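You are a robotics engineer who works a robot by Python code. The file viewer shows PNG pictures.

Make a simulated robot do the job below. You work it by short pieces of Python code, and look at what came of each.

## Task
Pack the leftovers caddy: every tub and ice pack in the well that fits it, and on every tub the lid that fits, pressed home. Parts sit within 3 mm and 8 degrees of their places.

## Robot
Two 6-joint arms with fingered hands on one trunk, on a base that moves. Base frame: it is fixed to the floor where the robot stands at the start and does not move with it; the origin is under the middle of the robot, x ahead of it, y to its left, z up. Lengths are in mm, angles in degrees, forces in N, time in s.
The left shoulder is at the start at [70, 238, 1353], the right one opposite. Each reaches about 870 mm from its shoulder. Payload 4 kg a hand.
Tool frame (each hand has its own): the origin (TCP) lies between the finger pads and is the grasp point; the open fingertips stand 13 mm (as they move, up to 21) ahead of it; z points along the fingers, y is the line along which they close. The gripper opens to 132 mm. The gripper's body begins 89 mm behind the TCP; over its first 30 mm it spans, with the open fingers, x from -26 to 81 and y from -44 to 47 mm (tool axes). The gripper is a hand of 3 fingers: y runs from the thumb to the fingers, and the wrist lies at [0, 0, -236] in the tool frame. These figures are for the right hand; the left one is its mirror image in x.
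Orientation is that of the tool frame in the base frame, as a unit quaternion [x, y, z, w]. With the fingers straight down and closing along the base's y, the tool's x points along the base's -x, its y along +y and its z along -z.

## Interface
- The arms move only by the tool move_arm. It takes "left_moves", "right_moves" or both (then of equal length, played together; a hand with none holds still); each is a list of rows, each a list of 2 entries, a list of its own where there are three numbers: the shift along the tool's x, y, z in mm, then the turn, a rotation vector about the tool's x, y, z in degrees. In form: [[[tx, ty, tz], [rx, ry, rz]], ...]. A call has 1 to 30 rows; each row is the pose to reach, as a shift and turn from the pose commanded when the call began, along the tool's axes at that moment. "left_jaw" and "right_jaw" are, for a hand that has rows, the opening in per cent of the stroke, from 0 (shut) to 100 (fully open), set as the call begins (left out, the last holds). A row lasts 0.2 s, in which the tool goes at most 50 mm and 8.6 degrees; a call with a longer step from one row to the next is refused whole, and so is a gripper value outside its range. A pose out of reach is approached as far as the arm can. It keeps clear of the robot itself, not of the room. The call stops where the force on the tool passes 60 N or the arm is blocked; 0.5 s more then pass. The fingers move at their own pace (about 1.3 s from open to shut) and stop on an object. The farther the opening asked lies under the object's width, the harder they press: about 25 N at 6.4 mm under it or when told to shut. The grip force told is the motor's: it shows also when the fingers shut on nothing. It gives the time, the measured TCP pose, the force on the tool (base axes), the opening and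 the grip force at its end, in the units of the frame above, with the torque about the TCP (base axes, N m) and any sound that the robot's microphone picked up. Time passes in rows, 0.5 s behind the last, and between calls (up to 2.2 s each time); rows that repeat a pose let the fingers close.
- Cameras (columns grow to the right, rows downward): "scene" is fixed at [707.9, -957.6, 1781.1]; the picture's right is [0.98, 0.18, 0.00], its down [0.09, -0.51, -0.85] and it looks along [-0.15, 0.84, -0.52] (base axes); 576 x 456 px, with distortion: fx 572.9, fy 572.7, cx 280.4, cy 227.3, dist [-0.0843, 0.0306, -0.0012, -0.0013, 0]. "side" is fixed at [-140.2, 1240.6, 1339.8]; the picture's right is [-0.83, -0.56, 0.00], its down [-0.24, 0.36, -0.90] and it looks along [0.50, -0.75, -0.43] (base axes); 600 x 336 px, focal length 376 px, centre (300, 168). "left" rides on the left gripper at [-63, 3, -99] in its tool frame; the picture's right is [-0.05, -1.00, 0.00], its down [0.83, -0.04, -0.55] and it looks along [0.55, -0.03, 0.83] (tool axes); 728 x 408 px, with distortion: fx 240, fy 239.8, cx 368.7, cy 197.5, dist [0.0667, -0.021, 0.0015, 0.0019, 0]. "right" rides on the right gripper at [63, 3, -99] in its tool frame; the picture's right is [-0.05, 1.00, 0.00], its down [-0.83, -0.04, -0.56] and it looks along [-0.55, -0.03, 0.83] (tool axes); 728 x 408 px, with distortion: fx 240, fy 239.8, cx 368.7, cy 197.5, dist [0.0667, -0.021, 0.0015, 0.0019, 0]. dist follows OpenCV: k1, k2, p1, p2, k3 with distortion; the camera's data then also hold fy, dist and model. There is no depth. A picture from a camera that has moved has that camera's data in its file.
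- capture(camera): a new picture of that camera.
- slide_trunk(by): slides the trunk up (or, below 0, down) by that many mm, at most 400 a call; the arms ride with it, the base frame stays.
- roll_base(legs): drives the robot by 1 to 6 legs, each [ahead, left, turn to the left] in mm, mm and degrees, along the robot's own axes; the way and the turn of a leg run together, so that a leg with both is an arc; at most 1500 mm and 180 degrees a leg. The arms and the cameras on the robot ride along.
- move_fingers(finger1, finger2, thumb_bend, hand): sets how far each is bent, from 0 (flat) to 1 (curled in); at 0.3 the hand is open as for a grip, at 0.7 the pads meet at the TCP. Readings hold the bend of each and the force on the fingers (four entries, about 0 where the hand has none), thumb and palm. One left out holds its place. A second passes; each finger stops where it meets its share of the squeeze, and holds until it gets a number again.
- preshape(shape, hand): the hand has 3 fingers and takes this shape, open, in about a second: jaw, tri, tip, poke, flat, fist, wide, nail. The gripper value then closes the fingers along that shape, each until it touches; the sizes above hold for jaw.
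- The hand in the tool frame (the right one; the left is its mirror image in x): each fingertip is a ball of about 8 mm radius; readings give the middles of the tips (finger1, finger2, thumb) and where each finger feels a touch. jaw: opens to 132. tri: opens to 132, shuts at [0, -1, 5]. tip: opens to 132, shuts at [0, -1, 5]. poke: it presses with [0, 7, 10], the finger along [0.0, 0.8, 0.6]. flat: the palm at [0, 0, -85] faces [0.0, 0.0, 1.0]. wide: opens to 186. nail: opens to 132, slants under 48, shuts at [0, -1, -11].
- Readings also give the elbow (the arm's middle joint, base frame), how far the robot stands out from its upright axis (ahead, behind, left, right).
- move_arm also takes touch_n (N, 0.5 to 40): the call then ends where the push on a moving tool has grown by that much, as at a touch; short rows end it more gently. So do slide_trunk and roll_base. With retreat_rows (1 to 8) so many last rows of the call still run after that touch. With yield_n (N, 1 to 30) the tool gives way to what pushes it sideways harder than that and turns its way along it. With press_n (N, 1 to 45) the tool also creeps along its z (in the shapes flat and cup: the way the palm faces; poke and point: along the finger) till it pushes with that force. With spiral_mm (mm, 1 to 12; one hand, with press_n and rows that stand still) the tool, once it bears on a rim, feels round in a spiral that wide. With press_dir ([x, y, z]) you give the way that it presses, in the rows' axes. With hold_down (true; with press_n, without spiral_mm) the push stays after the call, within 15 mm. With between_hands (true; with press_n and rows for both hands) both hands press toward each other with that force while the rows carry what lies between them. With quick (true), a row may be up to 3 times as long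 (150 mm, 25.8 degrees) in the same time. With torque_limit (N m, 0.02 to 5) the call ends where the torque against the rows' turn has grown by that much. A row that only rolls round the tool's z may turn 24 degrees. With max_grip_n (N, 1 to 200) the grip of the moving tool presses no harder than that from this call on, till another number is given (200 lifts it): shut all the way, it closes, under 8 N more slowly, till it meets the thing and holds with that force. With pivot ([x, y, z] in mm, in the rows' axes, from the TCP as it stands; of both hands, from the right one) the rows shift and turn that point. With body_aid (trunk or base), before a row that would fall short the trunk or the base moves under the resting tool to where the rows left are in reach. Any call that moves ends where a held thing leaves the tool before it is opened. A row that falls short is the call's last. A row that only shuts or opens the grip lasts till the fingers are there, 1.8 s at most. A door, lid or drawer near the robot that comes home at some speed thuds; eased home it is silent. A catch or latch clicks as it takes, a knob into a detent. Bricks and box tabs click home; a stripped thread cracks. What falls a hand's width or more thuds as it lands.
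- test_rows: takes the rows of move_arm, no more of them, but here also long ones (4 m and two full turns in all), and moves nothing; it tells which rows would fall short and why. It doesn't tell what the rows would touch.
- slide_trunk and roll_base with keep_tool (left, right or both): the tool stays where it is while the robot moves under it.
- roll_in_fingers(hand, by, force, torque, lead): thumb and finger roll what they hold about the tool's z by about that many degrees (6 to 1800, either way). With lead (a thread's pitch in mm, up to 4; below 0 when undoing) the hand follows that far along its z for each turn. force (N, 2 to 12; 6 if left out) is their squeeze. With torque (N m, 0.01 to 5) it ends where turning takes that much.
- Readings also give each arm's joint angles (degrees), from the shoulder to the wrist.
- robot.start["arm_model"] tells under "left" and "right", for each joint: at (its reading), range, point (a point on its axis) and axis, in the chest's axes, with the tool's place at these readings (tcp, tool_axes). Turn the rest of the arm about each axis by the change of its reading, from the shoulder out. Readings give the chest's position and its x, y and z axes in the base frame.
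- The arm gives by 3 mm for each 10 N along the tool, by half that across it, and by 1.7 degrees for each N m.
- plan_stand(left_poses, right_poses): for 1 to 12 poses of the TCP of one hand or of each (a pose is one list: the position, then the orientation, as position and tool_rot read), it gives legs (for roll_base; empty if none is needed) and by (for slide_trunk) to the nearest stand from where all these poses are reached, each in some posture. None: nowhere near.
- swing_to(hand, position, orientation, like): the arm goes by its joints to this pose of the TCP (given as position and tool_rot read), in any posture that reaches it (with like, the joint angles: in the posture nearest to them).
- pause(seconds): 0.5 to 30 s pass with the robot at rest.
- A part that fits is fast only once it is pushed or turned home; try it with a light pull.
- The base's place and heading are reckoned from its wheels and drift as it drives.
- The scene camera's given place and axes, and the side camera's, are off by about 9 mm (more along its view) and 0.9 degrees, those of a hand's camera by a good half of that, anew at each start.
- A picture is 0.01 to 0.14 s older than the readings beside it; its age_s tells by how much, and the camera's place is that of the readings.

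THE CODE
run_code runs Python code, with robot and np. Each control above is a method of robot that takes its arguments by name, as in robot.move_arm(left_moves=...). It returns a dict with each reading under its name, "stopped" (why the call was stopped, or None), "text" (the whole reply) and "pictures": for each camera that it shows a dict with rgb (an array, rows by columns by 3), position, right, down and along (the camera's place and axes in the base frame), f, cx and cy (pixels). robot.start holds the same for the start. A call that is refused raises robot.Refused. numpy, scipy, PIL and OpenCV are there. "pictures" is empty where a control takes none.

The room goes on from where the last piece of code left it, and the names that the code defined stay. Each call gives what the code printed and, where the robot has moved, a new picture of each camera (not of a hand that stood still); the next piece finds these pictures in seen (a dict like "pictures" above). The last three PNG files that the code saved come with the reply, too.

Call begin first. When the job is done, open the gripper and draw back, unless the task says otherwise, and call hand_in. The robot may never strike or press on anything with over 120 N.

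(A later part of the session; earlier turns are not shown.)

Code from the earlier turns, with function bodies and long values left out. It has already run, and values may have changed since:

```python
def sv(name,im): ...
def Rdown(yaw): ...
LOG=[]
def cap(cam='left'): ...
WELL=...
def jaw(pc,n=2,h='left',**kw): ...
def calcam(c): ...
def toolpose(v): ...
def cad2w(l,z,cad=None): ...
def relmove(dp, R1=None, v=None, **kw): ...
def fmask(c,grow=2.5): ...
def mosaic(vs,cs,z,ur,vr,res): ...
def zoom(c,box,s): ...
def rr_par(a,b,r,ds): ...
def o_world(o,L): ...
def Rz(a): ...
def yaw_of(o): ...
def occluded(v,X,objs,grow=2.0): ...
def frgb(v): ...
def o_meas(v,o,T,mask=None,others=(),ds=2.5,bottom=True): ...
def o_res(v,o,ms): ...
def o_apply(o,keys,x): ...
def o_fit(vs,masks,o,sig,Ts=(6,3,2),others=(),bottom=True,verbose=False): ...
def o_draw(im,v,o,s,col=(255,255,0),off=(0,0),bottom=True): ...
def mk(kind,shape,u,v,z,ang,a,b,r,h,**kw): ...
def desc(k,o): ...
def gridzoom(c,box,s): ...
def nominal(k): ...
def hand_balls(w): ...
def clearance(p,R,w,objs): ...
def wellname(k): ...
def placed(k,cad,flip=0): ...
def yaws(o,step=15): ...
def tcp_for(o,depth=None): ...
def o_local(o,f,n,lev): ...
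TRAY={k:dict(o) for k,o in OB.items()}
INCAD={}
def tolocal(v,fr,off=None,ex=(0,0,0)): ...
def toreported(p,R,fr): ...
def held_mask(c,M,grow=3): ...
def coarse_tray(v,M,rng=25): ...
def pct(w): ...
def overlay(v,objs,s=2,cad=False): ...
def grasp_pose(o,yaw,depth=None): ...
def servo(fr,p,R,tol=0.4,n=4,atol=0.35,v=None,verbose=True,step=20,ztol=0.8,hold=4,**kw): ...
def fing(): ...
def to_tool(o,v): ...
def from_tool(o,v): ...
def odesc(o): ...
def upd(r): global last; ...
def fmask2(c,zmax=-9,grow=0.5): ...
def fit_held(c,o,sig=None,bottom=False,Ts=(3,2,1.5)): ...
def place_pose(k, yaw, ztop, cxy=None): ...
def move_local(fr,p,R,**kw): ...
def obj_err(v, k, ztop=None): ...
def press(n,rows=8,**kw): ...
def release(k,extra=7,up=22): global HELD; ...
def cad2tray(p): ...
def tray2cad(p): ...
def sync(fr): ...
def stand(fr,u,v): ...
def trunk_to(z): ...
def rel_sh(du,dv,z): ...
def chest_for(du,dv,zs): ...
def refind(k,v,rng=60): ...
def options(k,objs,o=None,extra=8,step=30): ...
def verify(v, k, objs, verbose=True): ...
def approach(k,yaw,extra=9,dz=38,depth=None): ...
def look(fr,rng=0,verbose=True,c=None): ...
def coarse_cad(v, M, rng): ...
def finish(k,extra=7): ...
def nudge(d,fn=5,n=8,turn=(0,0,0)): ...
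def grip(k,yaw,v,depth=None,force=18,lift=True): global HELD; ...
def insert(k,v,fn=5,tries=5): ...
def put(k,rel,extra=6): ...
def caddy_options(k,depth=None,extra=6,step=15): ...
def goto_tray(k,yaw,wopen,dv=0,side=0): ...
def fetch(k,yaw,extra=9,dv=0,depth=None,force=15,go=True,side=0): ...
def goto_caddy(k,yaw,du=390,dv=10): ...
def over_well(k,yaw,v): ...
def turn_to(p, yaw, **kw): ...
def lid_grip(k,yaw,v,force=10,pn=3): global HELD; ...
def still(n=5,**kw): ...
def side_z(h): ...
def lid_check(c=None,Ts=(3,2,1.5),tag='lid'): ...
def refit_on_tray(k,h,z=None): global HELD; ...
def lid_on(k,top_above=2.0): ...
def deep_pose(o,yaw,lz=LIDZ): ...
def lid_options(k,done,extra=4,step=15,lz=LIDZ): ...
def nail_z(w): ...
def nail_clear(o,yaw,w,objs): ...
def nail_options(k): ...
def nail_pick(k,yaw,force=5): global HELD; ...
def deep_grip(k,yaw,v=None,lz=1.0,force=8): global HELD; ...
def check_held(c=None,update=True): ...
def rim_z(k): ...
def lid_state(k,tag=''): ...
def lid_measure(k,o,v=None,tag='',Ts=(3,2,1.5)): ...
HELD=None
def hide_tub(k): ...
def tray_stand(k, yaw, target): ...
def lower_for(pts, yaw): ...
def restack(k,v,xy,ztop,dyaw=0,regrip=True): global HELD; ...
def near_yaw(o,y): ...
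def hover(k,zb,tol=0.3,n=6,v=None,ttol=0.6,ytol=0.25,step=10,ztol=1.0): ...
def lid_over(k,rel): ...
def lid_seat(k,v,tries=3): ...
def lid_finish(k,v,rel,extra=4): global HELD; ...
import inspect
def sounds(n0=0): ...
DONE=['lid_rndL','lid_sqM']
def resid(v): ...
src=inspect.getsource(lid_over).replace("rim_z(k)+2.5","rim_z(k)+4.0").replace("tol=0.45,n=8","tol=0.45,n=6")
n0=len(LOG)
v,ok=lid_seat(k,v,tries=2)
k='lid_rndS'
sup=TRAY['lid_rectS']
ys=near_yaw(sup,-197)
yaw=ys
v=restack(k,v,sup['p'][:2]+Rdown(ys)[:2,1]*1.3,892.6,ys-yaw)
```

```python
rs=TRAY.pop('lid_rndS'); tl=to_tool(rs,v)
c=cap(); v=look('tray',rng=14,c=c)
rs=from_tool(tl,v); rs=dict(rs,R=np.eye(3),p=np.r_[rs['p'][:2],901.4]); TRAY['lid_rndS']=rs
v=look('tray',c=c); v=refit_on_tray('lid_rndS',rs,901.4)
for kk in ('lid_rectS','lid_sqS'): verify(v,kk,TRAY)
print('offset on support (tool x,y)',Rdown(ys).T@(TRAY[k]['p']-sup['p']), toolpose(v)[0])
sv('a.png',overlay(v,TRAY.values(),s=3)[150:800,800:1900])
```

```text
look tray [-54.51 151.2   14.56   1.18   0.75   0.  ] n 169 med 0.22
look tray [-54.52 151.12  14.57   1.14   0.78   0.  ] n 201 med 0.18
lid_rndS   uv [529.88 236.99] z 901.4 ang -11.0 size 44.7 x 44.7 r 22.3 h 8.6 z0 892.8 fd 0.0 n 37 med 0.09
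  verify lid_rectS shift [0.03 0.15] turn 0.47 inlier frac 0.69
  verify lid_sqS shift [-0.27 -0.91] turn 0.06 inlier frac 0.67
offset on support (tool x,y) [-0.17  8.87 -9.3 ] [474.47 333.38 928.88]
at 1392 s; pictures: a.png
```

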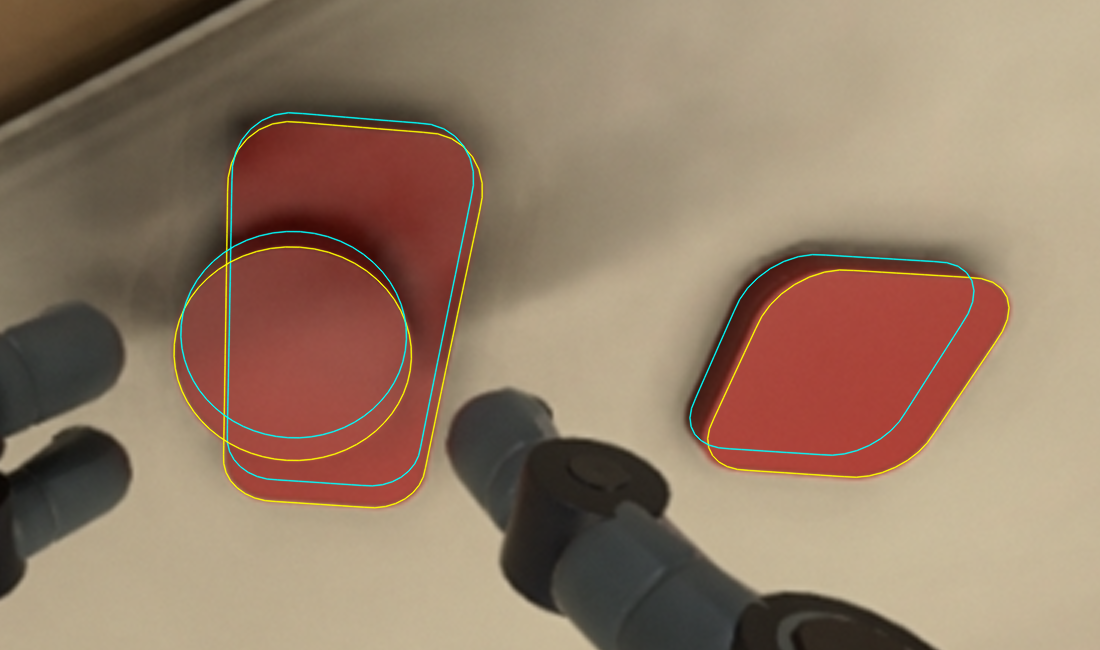

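```python
def refit_all(keys,n=2):
    c=cap()
    for i in range(n):
        v0=calcam(c); v=look('tray',c=c,verbose=False)
        for kk in keys:
            o=o_fit([v],[fmask2(c,10,1)],TRAY[kk],dict(x=4,y=4,yaw=4),(6,3,1.5),[oo for k2,oo in TRAY.items() if k2!=kk]); o.pop('ms'); TRAY[kk]=o
    for kk in keys: desc(kk,TRAY[kk])
    return look('tray',c=c)
v=refit_all(['lid_sqS','lid_rectS','lid_rndS'],3)
sup=TRAY['lid_rectS']; ys=near_yaw(sup,-197); off=Rdown(ys).T@(TRAY[k]['p']-sup['p']); print(off)
pg,Rg,wg=deep_pose(TRAY[k],ys,6.3)
v=servo('tray',pg+[0,0,10],Rg,tol=0.8,atol=.6,n=2,ztol=1.5,hold=3,v=v,step=8)
v=servo('tray',pg,Rg,tol=0.8,atol=.8,n=2,ztol=0.6,step=4,v=v,touch_n=3); fing()
jaw(pct(wg+1.5),4); fing()
relmove(-Rg[:,1]*(off[1]-1.3+0.7),step=2,hold=2); fing()
TRAY[k]['p']=TRAY[k]['p']-Rg[:,1]*(off[1]-1.3)
jaw(pct(52),3); relmove([0,0,13],step=6,hold=2)
v=refit_all(['lid_rndS','lid_rectS'],2); sup=TRAY['lid_rectS']; ys=near_yaw(sup,-197)
print('offset on support (tool x,y)',Rdown(ys).T@(TRAY[k]['p']-sup['p']), toolpose(v)[0])
sv('a.png',overlay(v,TRAY.values(),s=3)[150:800,800:1900])
```

```text
lid_sqS    uv [581.11 333.68] z 892.6 ang -27.7 size 44.9 x 44.9 r 11.0 h 8.4 z0 884.2 fd 0.0 n 92 med 0.16
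lid_rectS  uv [534.27 244.9 ] z 892.1 ang -27.5 size 80.9 x 45.0 r 11.0 h 8.4 z0 883.7 fd 0.0 n 80 med 0.08
lid_rndS   uv [529.96 237.13] z 901.4 ang -11.0 size 44.7 x 44.7 r 22.3 h 8.6 z0 892.8 fd 0.0 n 33 med 0.10
look tray [-54.07 152.43  14.38   0.92   0.16  -0.  ] n 199 med 0.11
[-0.24  8.88 -9.3 ]
  servo err [  0.79   1.18 -11.17] [ 0.12 -0.31 -0.5 ] n 199 med 0.11
  servo err [-0.48 -0.32  1.  ] [ 0.04  0.23 -0.51] n 199 med 0.12
  servo err [-0.48 -0.32 -9.  ] [ 0.04  0.23 -0.51] n 199 med 0.12
  servo err [-0.36  0.69  0.47] [0.06 0.01 0.45] n 198 med 0.14
  w 53.2 gf 0.0 ff [0.0, 0.0, 0.0, 0.0, 0.0, 0.0] touch None F [-0.4, -0.4, -0.3] tips [[-11.8, 33.9, 4.6], [11.8, 33.7, 4.9], [0.1, -34.4, 3.6]]
  w 44.9 gf 0.0 ff [0.1, 0.0, 0.1, 0.0, 0.1, 0.0] touch None F [0.3, 0.0, 0.5] tips [[-11.7, 30.5, 4.7], [11.5, 31.1, 5.3], [0.1, -32.0, 3.8]]
  w 44.9 gf 0.0 ff [0.0, 0.0, 0.0, 0.1, 0.0, 0.0] touch None F [0.1, -0.3, -0.1] tips [[-11.7, 30.5, 4.7], [11.5, 31.1, 5.3], [0.1, -32.0, 3.8]]
lid_rndS   uv [532.63 243.01] z 901.4 ang -11.0 size 44.7 x 44.7 r 22.3 h 8.6 z0 892.8 fd 0.0 n 28 med 0.10
lid_rectS  uv [534.39 245.11] z 892.1 ang -27.2 size 80.9 x 45.0 r 11.0 h 8.4 z0 883.7 fd 0.0 n 83 med 0.09
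look tray [-54.25 152.16  14.67   1.2    0.68   0.  ] n 197 med 0.16
offset on support (tool x,y) [-0.61  2.67 -9.3 ] [474.42 341.87 920.05]
at 1400 s; pictures: scene, left, side, a.png
```

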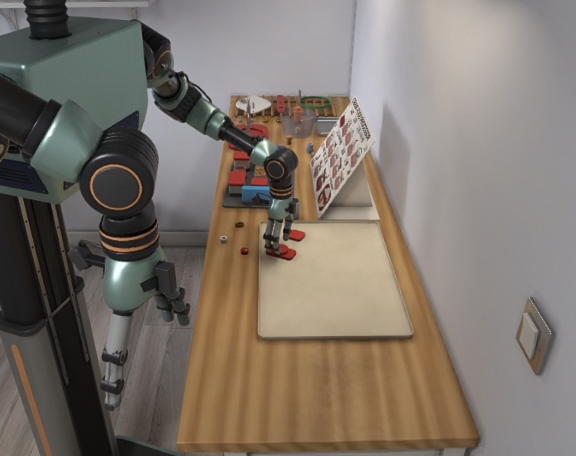

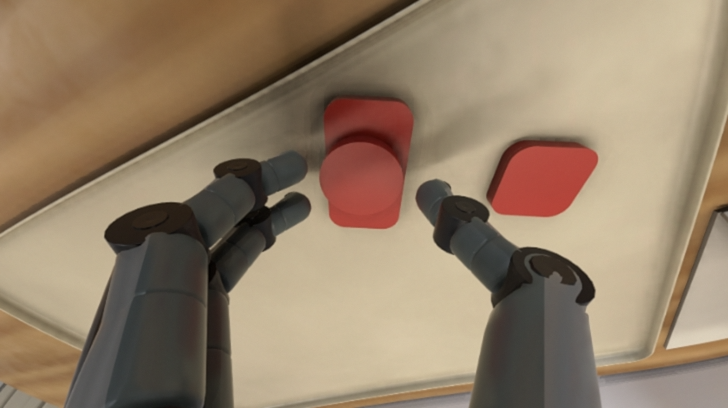

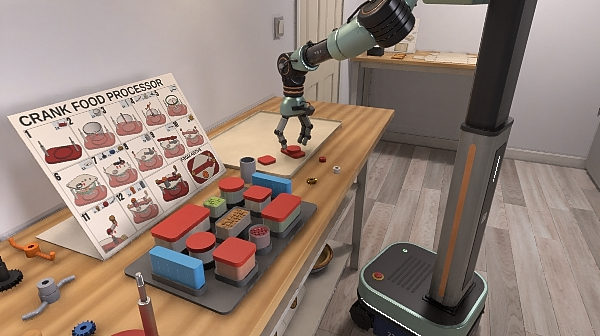

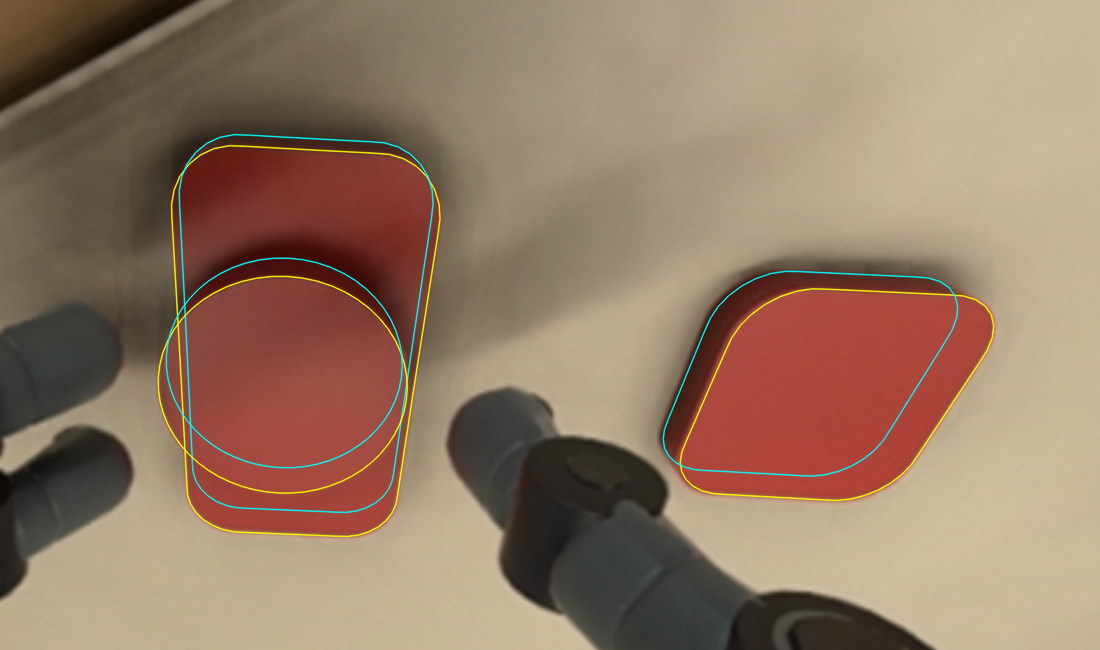

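```python
src=inspect.getsource(deep_grip).replace("o2['n']<35","o2['n']<22"); exec(src)
deep_grip(k,ys,v,lz=1.8)
v=look('tray',verbose=False); verify(v,'lid_rectS',TRAY)
im=overlay(v,list(TRAY.values())+[from_tool(HELD['o'],v)],s=3); sv('a.png',im[150:850,700:1900])
```

```text
servo err [ 2.4  -0.5   1.15] [-0.37  0.12  0.57] n 197 med 0.16
  servo err [-0.65  0.13  0.34] [-0.36  0.03  0.05] n 203 med 0.15
  verify lid_rndS shift [0.01 0.04] turn 0.00 inlier frac 0.46
  servo err [ -0.65   0.13 -17.66] [-0.36  0.03  0.05] n 203 med 0.15
  servo err [-0.19  0.93 -1.24] [0.2  0.09 0.07] n 191 med 0.18
  servo err [0.07 0.28 0.14] [ 0.16 -0.08 -0.42] n 185 med 0.18
  w 38.4 gf 7.6 ff [3.7, 3.2, 0.1, 0.0, 6.9, 0.0] touch [[-9.1, 22.2, 5.2], [8.8, 22.1, 4.1], [-0.3, -21.4, 3.5]] F [0.0, 0.4, -0.4] tips [[-12.2, 28.2, 4.3], [11.4, 27.0, 4.7], [0.5, -27.3, 4.1]]
   lid p [-0.03  1.66  0.6 ]  tilt(x,y) [ 0.65 -0.37] yaw -15.74 n 36 med 0.11 edge z f/t [0.46, 0.75] w 38.4
   lid p [-0.09  1.58  0.33]  tilt(x,y) [0.15 0.34] yaw -15.74 n 32 med 0.09 edge z f/t [0.46, 0.2] w 37.9
  verify lid_rectS shift [-0.04  0.18] turn 0.56 inlier frac 0.63
at 1407 s; pictures: scene, left, side, a.png
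```

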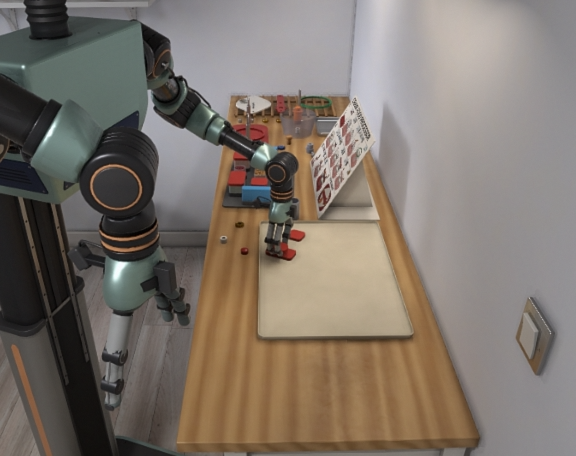

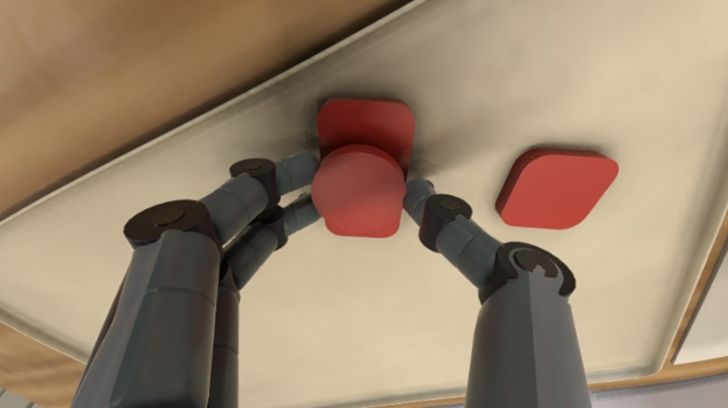

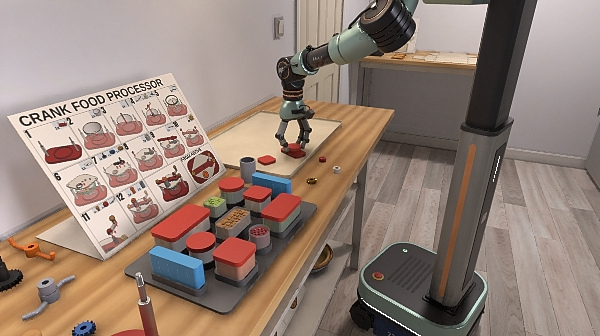

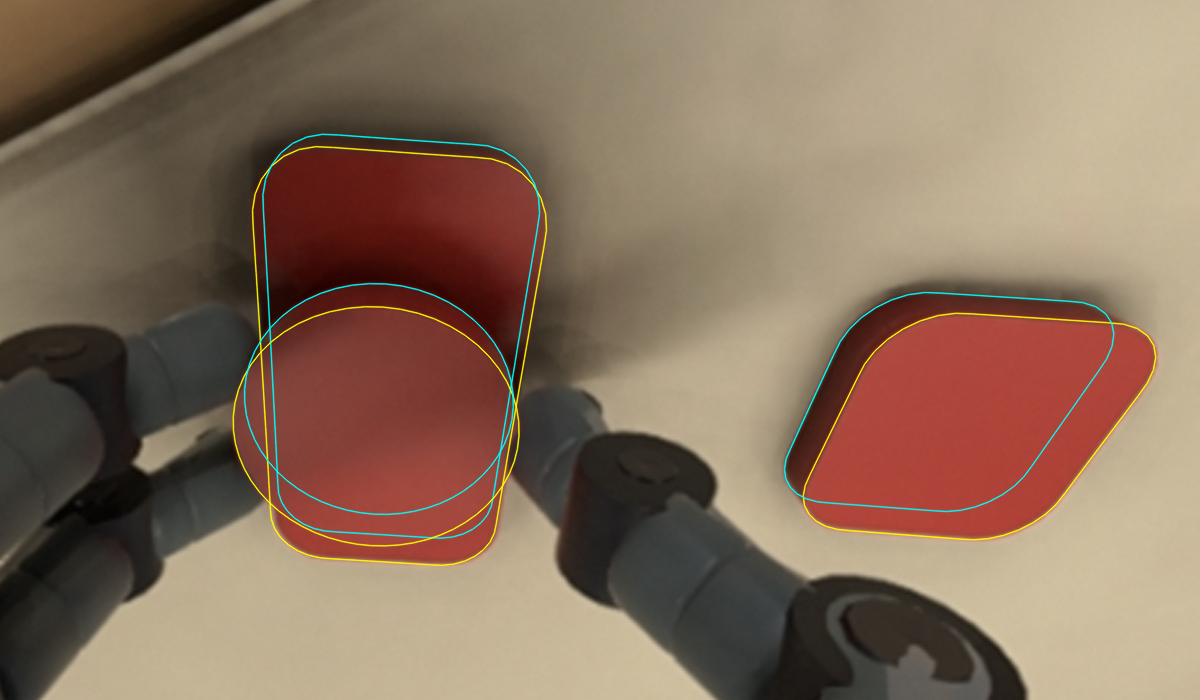

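```python
print(lid_options(k,DONE))
v=lid_over(k,-90)
print(odesc(HELD['o']))
sv('a.png',overlay(v,[o for kk,o in INCAD.items() if o.get('use')]+[from_tool(HELD['o'],v)],cad=True))
```

```text
[(60, 11.9, 'tub_rectS'), (-90, 9.0, 'tub_rectS'), (-255, 8.7, 'tub_rectS'), (75, 8.6, 'tub_rectS')]
   lid p [0.04 2.08 0.03]  tilt(x,y) [-0.46  1.86] yaw -15.73 n 45 med 0.08 edge z f/t [0.76, -0.69] w 38.5
look cad [-169.82   78.37   15.2     1.27    0.19    0.17] n 367 med 0.17
  clearance (10.1, 'tub_rectS')
  hover err [-0.59  0.93] zb 977.53 [-0.15 -0.37  0.  ] n 386 med 0.17
  hover err [-0.02 -0.83] zb 956.42 [-0.87  0.08  0.  ] n 393 med 0.18
  hover err [-0.02 -0.82] zb 956.42 [-0.87  0.09  0.  ] n 393 med 0.18
  hover err [-0.23  0.52] zb 932.76 [-0.92  0.    0.  ] n 358 med 0.18
  hover err [ 0.23 -1.24] zb 931.95 [-0.19  0.09  0.  ] n 352 med 0.17
  hover err [-0.    0.31] zb 932.15 [-0.15  0.07  0.  ] n 354 med 0.18
p [-0.28  1.58 -0.41]  tilt(x,y) [-1.35  1.7 ] yaw -15.74 n 67 med 0.06
at 1425 s; pictures: scene, right, left, side, a.png
```

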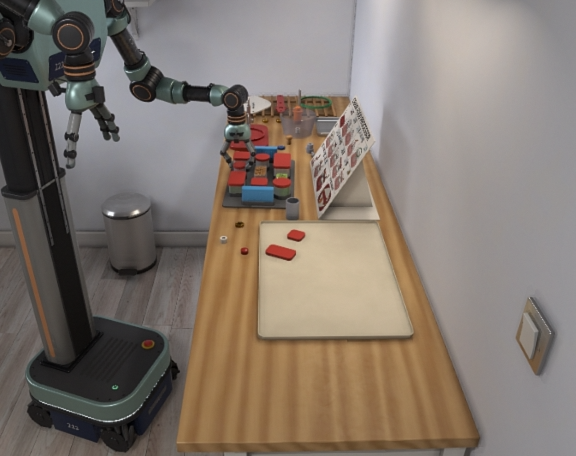

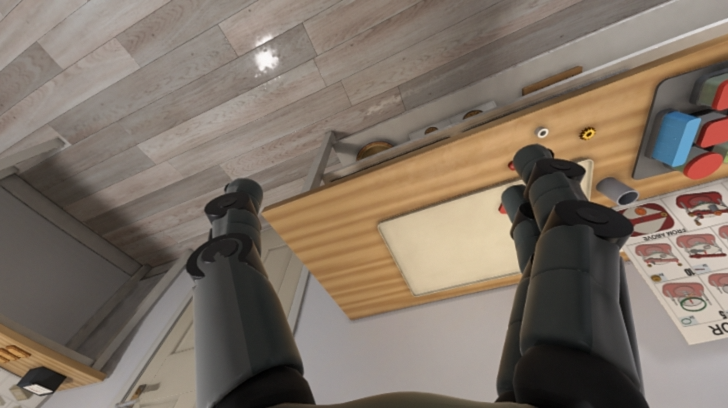

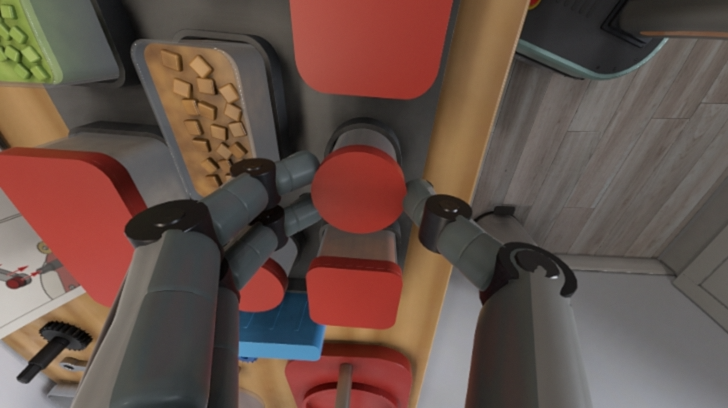

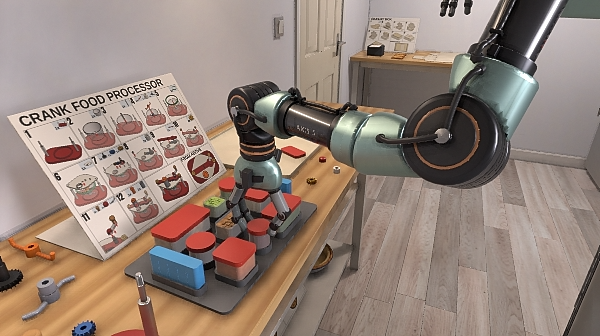

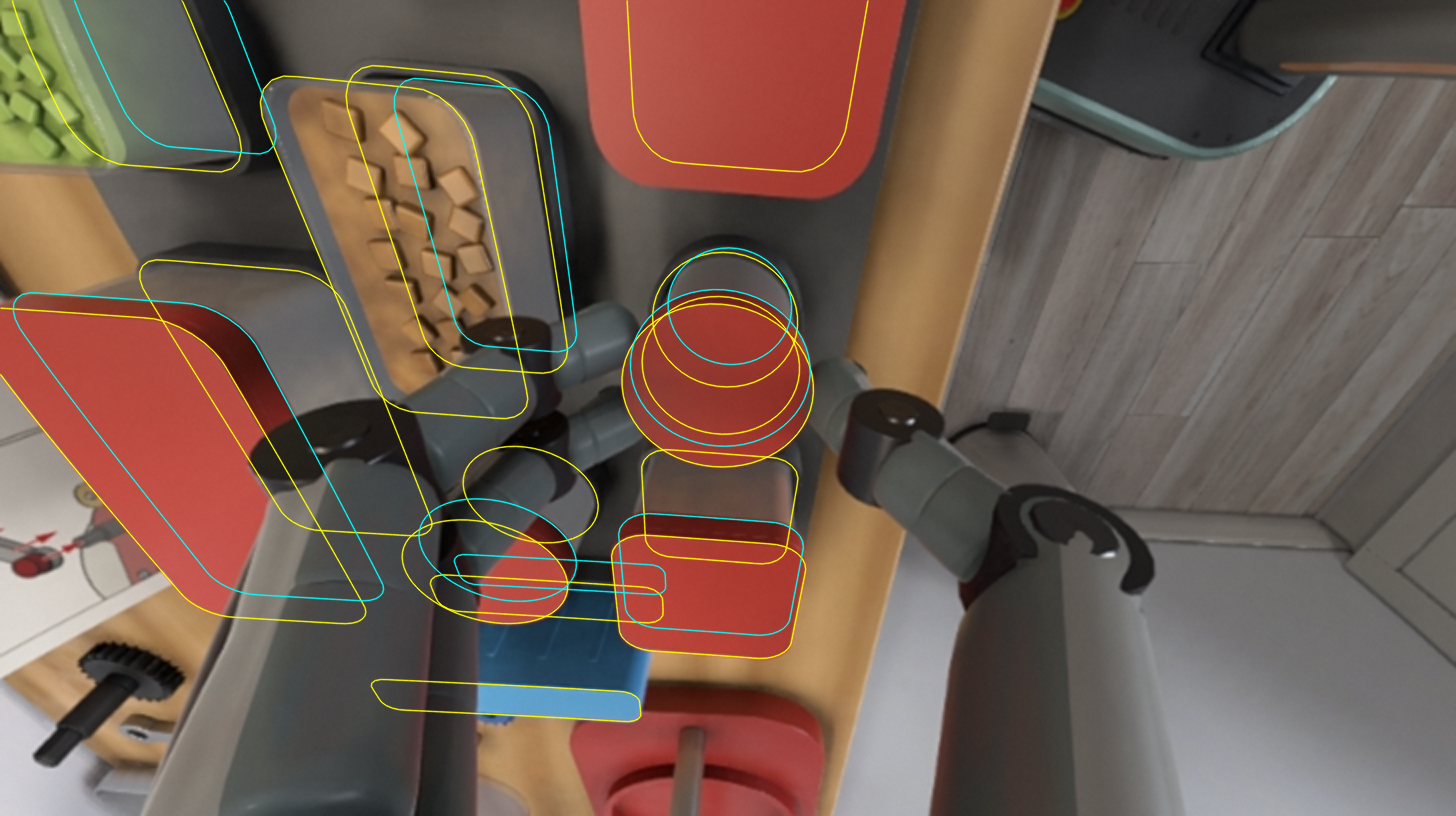

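```python
n0=len(LOG)
v,ok=lid_seat(k,v,tries=2); print(ok)
if ok:
    v=lid_finish(k,v,-90,extra=4); DONE.append(k)
    print('off well',INCAD[k]['p'][:2]-cad2w(WELL[wellname(k)]['c'],0)[:2])
sounds(n0); resid(v)
sv('a.png',overlay(v,[o for kk,o in INCAD.items() if o.get('use')]))
```

```text
3N err [-0.61 -0.02] top-rim 3.46 tilt/turn [-0.6  -0.18  0.  ] edge z [0.27, -1.2] F [-0.07, 0.0, 0.12] [0.7, 0.2, 0.8] T [0.0, 0.0, -0.02] gf 7.9 n 67
   7N err [-0.78  0.19] top-rim 3.37 tilt/turn [-0.44 -0.29  0.  ] edge z [-1.36, -3.05] F [-0.02, 0.38, 5.14] [-1.4, 0.0, 6.5] T [-0.01, 0.01, 0.0] gf 8.0 n 68
True
  >> heard: snap
   released off tub [1.29 0.51] top-rim 3.17 tilt [ 0.42 -0.93] n 62 med 0.07 tcp z 949.91 F [-0.02, -0.1, 0.61] ff [0.1, 0.1, 0.1, 0.0, 0.0, 0.1] w 47.8
   18N at 0 off tub [1.62 0.35] top-rim 3.53 tilt [-0.16 -0.7 ] n 36 med 0.07 tcp z 945.82 F [-1.88, 1.19, 15.7] ff [1.0, 3.9, 0.1, 0.0, 12.1, 0.1] w 16.5
   final off tub [1.12 0.44] top-rim 3.36 tilt [ 0.2  -0.87] n 68 med 0.04 tcp z 970.48 F [0.23, -0.43, 0.04] ff [0.0, 0.0, 0.1, 0.0, 0.0, 0.1] w 75.2
off well [0.36 0.54]
1509 None heard: snap
tub_rectS 50 med abs 0.49 mean -0.07
tub_sqS 37 med abs 0.68 mean 0.86
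ice_far 78 med abs 0.15 mean -0.12
lid_rndM 31 med abs 0.29 mean -0.23
lid_sqL 85 med abs 0.17 mean 0.02
lid_rectM 41 med abs 0.13 mean 0.08
lid_rectL 39 med abs 0.26 mean 0.25
lid_rndS 48 med abs 0.04 mean 0.00
plate 79 med abs 0.33 mean -0.15
at 1441 s; pictures: scene, left, side, a.png
```

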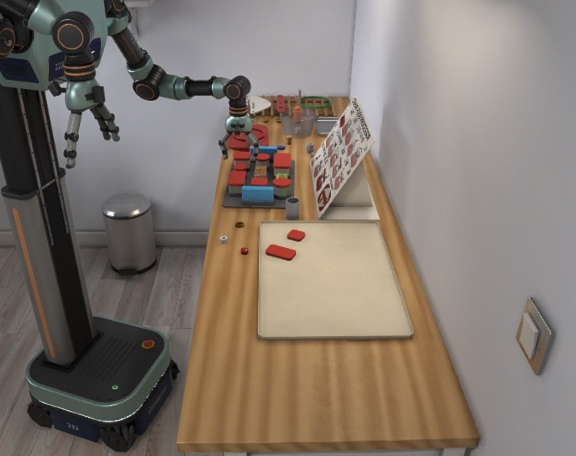

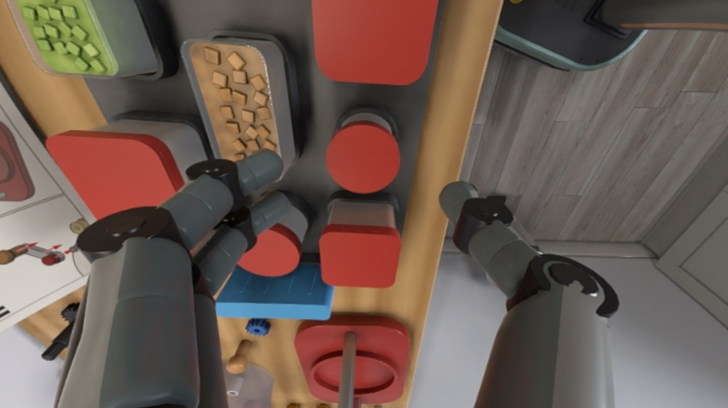

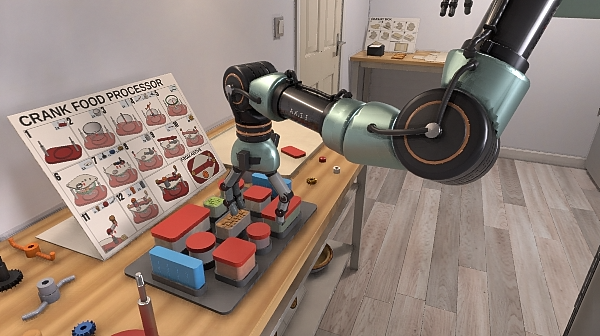

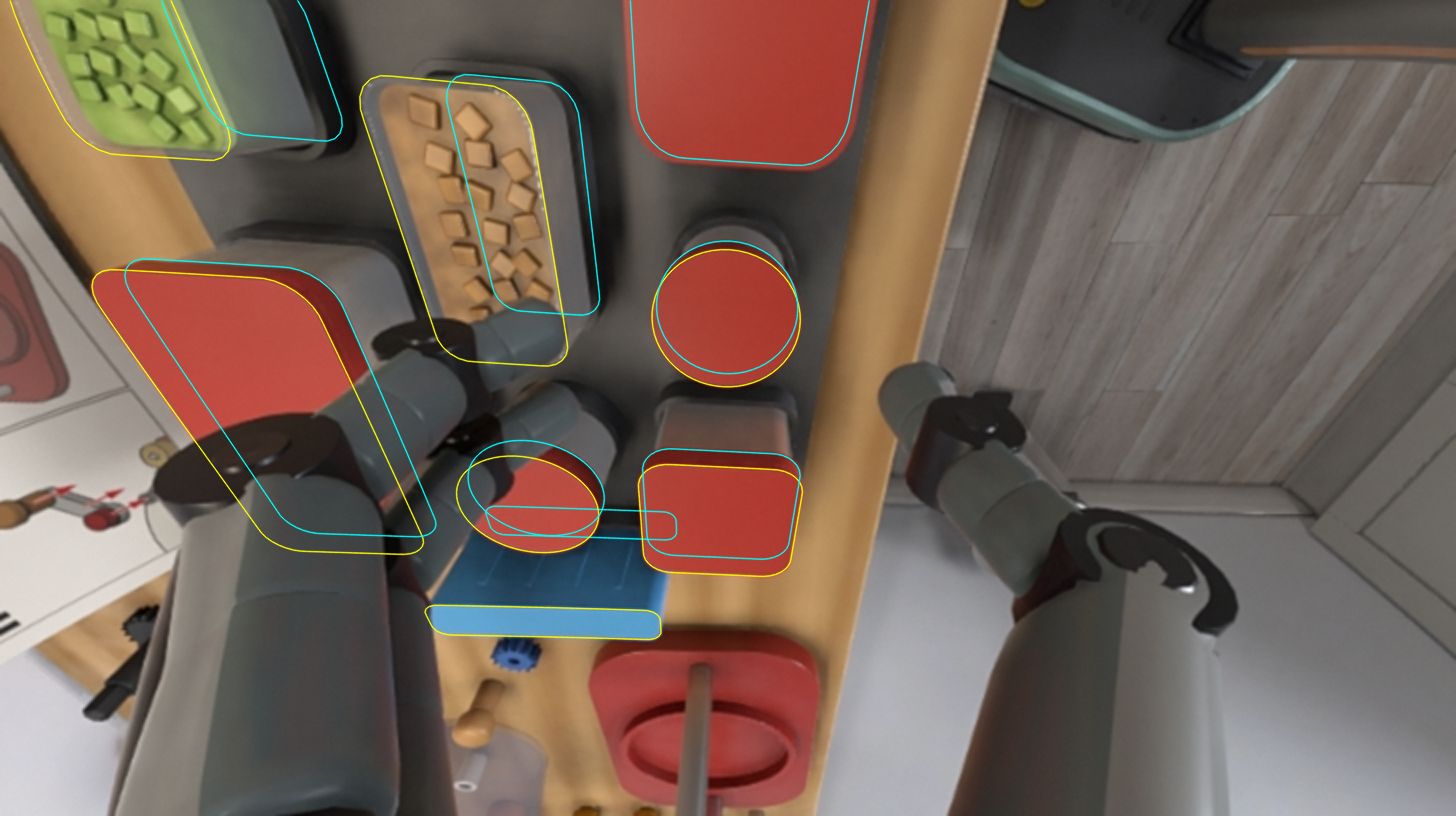

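```python
k='lid_sqS'; sup=TRAY['lid_rectS']; ys=near_yaw(sup,-197); yaw=near_yaw(TRAY[k],-197)
v=tray_stand(k,yaw,sup['p']); lower_for([TRAY[k]['p'],sup['p']],yaw)
v=refit_all(['lid_rectS','lid_sqS'],1); sup=TRAY['lid_rectS']; ys=near_yaw(sup,-197); yaw=near_yaw(TRAY[k],-197)
v=nail_pick(k,yaw)
v=restack(k,v,sup['p'][:2],892.9,ys-yaw)
print('offset on support (tool x,y)',Rdown(ys).T@(TRAY[k]['p']-sup['p']))
sv('a.png',overlay(v,TRAY.values(),s=3)[150:850,700:1500])
```

```text
look tray [-55.81 174.27  15.16  -1.05   0.    -0.  ] n 153 med 0.07
  reach [[455.5075023837821, 31.057703865095483], [407.0034959937201, -56.557886674391916]] trunk 1486 9.5
lid_rectS  uv [534.4  245.24] z 892.1 ang -26.5 size 80.9 x 45.0 r 11.0 h 8.4 z0 883.7 fd 0.0 n 74 med 0.06
lid_sqS    uv [581.22 333.81] z 892.6 ang -27.7 size 44.9 x 44.9 r 11.0 h 8.4 z0 884.2 fd 0.0 n 78 med 0.16
look tray [-56.07 173.72  15.19  -0.32   0.01  -0.01] n 153 med 0.09
  servo err [  0.57   2.37 -49.02] [ 0.22  0.24 -0.13] n 160 med 0.08
  servo err [-2.38 -0.88  0.55] [-0.04  0.02  0.26] n 142 med 0.12
  servo err [ 0.74 -1.41 -0.97] [-0.09  0.05 -0.3 ] n 140 med 0.12
  verify lid_sqS shift [0.01 0.02] turn -0.32 inlier frac 0.78
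  servo err [  0.76  -1.42 -13.99] [-0.09  0.05 -0.3 ] n 138 med 0.13
  servo err [ 0.04  2.36 -0.44] [-0.15 -0.01  0.26] n 131 med 0.11
  servo err [ 0.53 -0.4  -0.55] [ 0.36  0.03 -0.27] n 130 med 0.12
  verify lid_sqS shift [0.   0.05] turn -0.06 inlier frac 0.67
  w 49.3 gf 0.1 ff [0.4, 0.9, 0.0, 0.1, 1.5, 0.0] touch [[-11.0, 28.8, -0.7], [11.6, 28.3, -2.0], [0.3, -27.3, -1.7]] F [-1.7, 0.9, 3.5] tips [[-11.8, 32.1, -10.4], [11.8, 32.4, -10.1], [0.3, -32.7, -11.2]]
  w 43.2 gf 0.3 ff [1.6, 1.3, 0.1, 0.1, 2.2, 0.0] touch [[-11.3, 23.1, -6.7], [12.4, 24.3, -6.3], [0.1, -25.1, -9.0]] F [0.5, -1.5, 2.9] tips [[-11.8, 30.5, -10.4], [12.5, 29.6, -10.3], [0.2, -29.9, -11.7]]
  w 42.2 gf 5.5 ff [3.0, 2.9, 0.0, 0.0, 6.3, 0.0] touch [[-10.4, 22.5, -9.5], [10.6, 23.0, -10.0], [-0.1, -24.4, -9.8]] F [-0.3, 0.4, 3.2] tips [[-12.2, 28.2, -11.1], [12.4, 28.8, -11.9], [-0.2, -30.3, -12.9]]
   lid p [ -0.17  -0.61 -12.67]  tilt(x,y) [0.05 0.57] yaw 0.34 n 67 med 0.08 edge z f/t [-12.44, -12.89] w 42.2
   lid p [  0.34  -0.72 -12.26]  tilt(x,y) [-1.25 -0.93] yaw 0.71 n 52 med 0.12 edge z f/t [-12.62, -11.89] w 41.9
  over support err [-1.98 -2.14] gap 6.1
   lid p [ -0.22  -0.66 -12.7 ]  tilt(x,y) [ 0.63 -0.18] yaw 0.54 n 36 med 0.10 edge z f/t [-12.76, -12.63] w 41.9
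  set down at z 902.0 err [1.45 2.  ]
lid_sqS    uv [532.51 243.38] z 901.3 ang -26.9 size 44.9 x 44.9 r 11.0 h 8.4 z0 892.9 fd 0.0 n 44 med 0.18
offset on support (tool x,y) [-0.86  2.51 -9.24]
at 1476 s; pictures: scene, right, left, side, a.png
```

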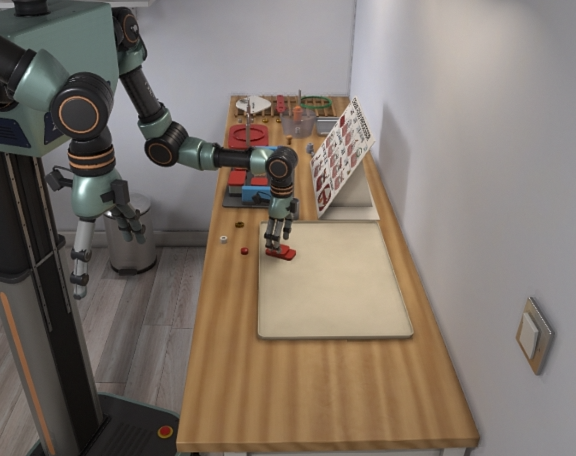

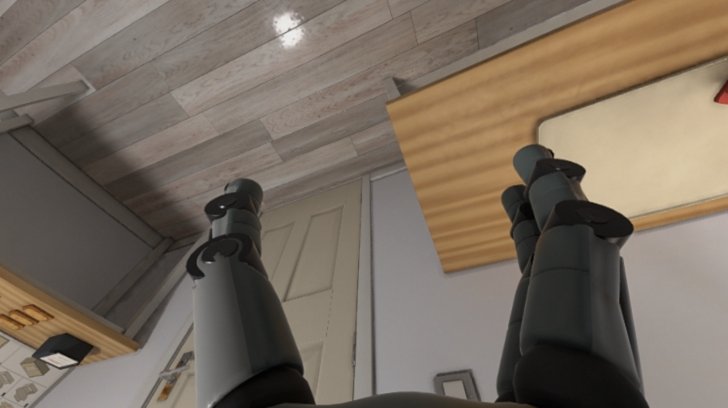

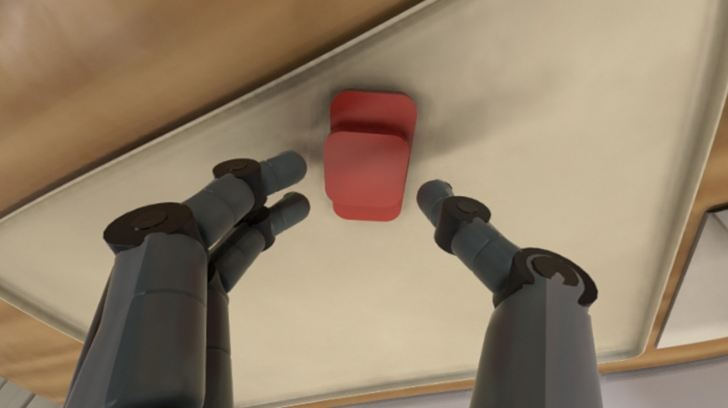

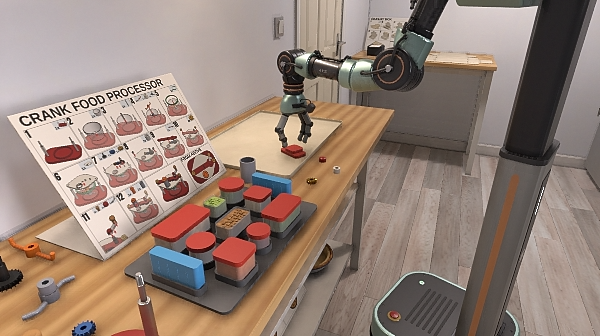

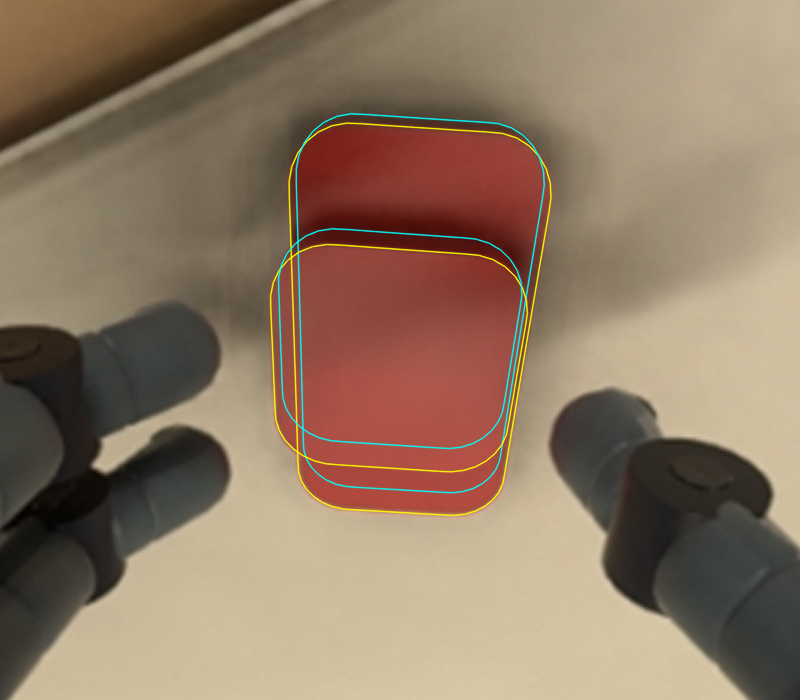

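```python
deep_grip(k,near_yaw(TRAY[k],ys),v,lz=1.8)
v=look('tray',verbose=False); verify(v,'lid_rectS',TRAY)
im=overlay(v,list(TRAY.values())+[from_tool(HELD['o'],v)],s=3); sv('a.png',im[150:850,700:1500])
```

```text
servo err [-0.11  0.73 -4.03] [ 0.27 -0.29 -0.37] n 111 med 0.15
  servo err [ 0.26 -0.55 -0.23] [ 0.06  0.15 -0.37] n 113 med 0.12
  verify lid_sqS shift [ 0.03 -0.02] turn 0.22 inlier frac 0.56
  servo err [  0.26  -0.55 -18.23] [ 0.06  0.15 -0.37] n 113 med 0.12
  servo err [ 0.66  0.38 -1.74] [0.04 0.02 0.1 ] n 102 med 0.13
  servo err [-0.87  0.2   0.25] [0.17 0.11 0.11] n 99 med 0.12
  servo err [-0.29 -0.66  0.03] [-0.4  -0.06  0.13] n 100 med 0.13
  w 40.6 gf 8.2 ff [3.7, 3.6, 0.1, 0.0, 7.1, 0.1] touch [[-12.2, 23.8, 3.8], [11.3, 24.4, 4.7], [-0.3, -20.4, 4.1]] F [0.2, 0.1, 0.4] tips [[-11.9, 30.5, 5.1], [12.9, 30.0, 4.7], [0.1, -28.3, 3.9]]
   lid p [-0.26  1.39  0.86]  tilt(x,y) [ 0.19 -0.26] yaw 0.26 n 45 med 0.11 edge z f/t [0.76, 0.97] w 40.6
   lid p [-0.17  1.39  1.01]  tilt(x,y) [ 0.08 -0.34] yaw 0.17 n 42 med 0.11 edge z f/t [0.87, 1.14] w 40.6
  verify lid_rectS shift [-0.03  0.01] turn -0.05 inlier frac 0.59
at 1485 s; pictures: scene, left, side, a.png
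```

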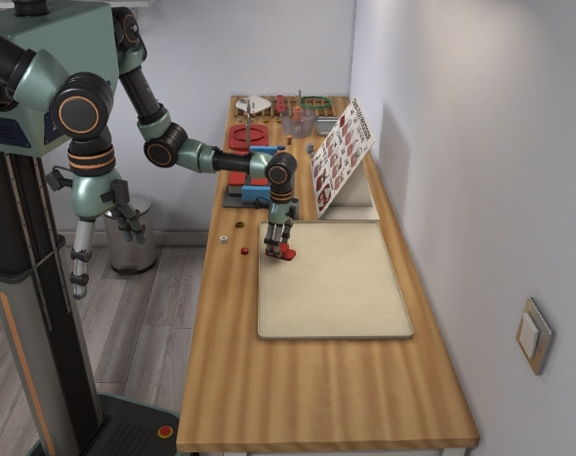

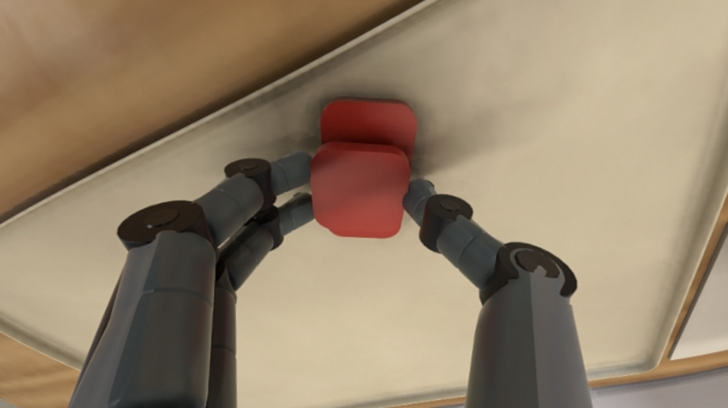

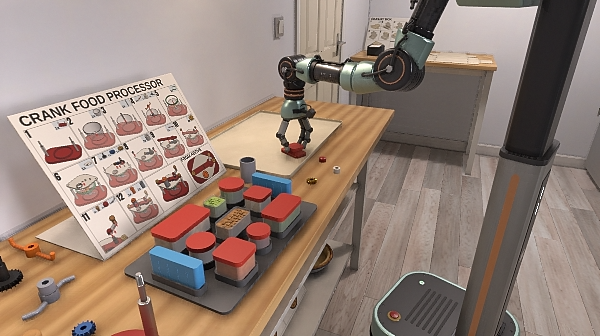

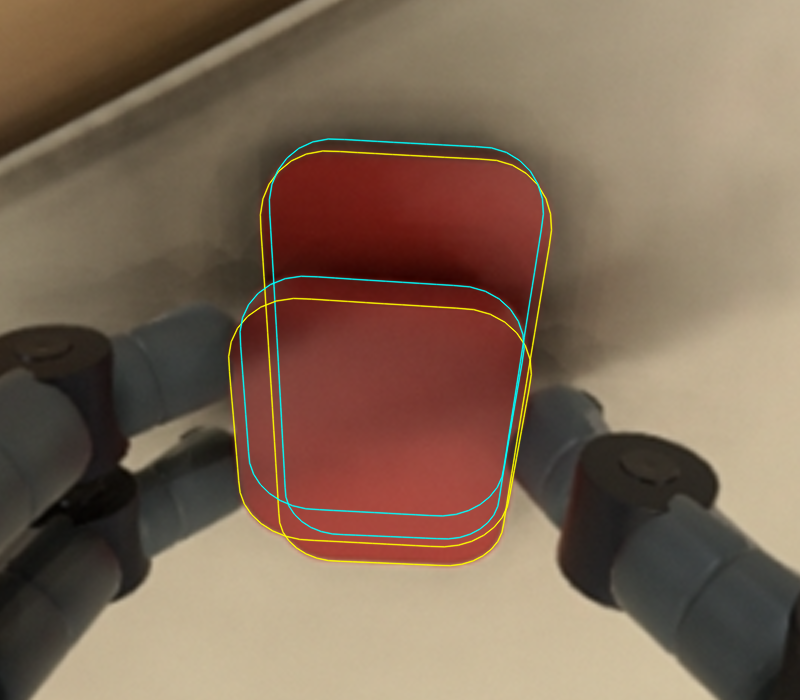

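```python
print(lid_options(k,DONE))
v=lid_over(k,-90)
print(odesc(HELD['o']))
sv('a.png',overlay(v,[o for kk,o in INCAD.items() if o.get('use')]+[from_tool(HELD['o'],v)],cad=True))
```

```text
[(-90, 10.9, 'tub_rectS'), (-270, 9.2, 'tub_rectS'), (-180, -7.7, 'lid_rndL'), (0, -8.3, 'lid_rndL')]
   lid p [-0.27  1.34  0.62]  tilt(x,y) [ 0.3  -0.19] yaw 0.18 n 58 med 0.08 edge z f/t [0.55, 0.69] w 40.7
look cad [-181.32   83.16   15.9     0.35    0.09   -0.05] n 540 med 0.13
  clearance (9.6, 'tub_rectS')
  hover err [0.25 1.36] zb 976.48 [-0.3  -0.54  0.02] n 541 med 0.15
  hover err [0.19 0.54] zb 956.23 [ 0.2  -0.48 -0.07] n 481 med 0.15
  hover err [0.19 0.54] zb 956.23 [ 0.2  -0.48 -0.08] n 481 med 0.15
  hover err [-0.2  -0.33] zb 932.70 [-0.32 -0.6  -0.04] n 463 med 0.17
p [-0.29  1.35  0.53]  tilt(x,y) [-0.01  0.21] yaw 0.03 n 76 med 0.09
at 1498 s; pictures: scene, right, left, side, a.png
```

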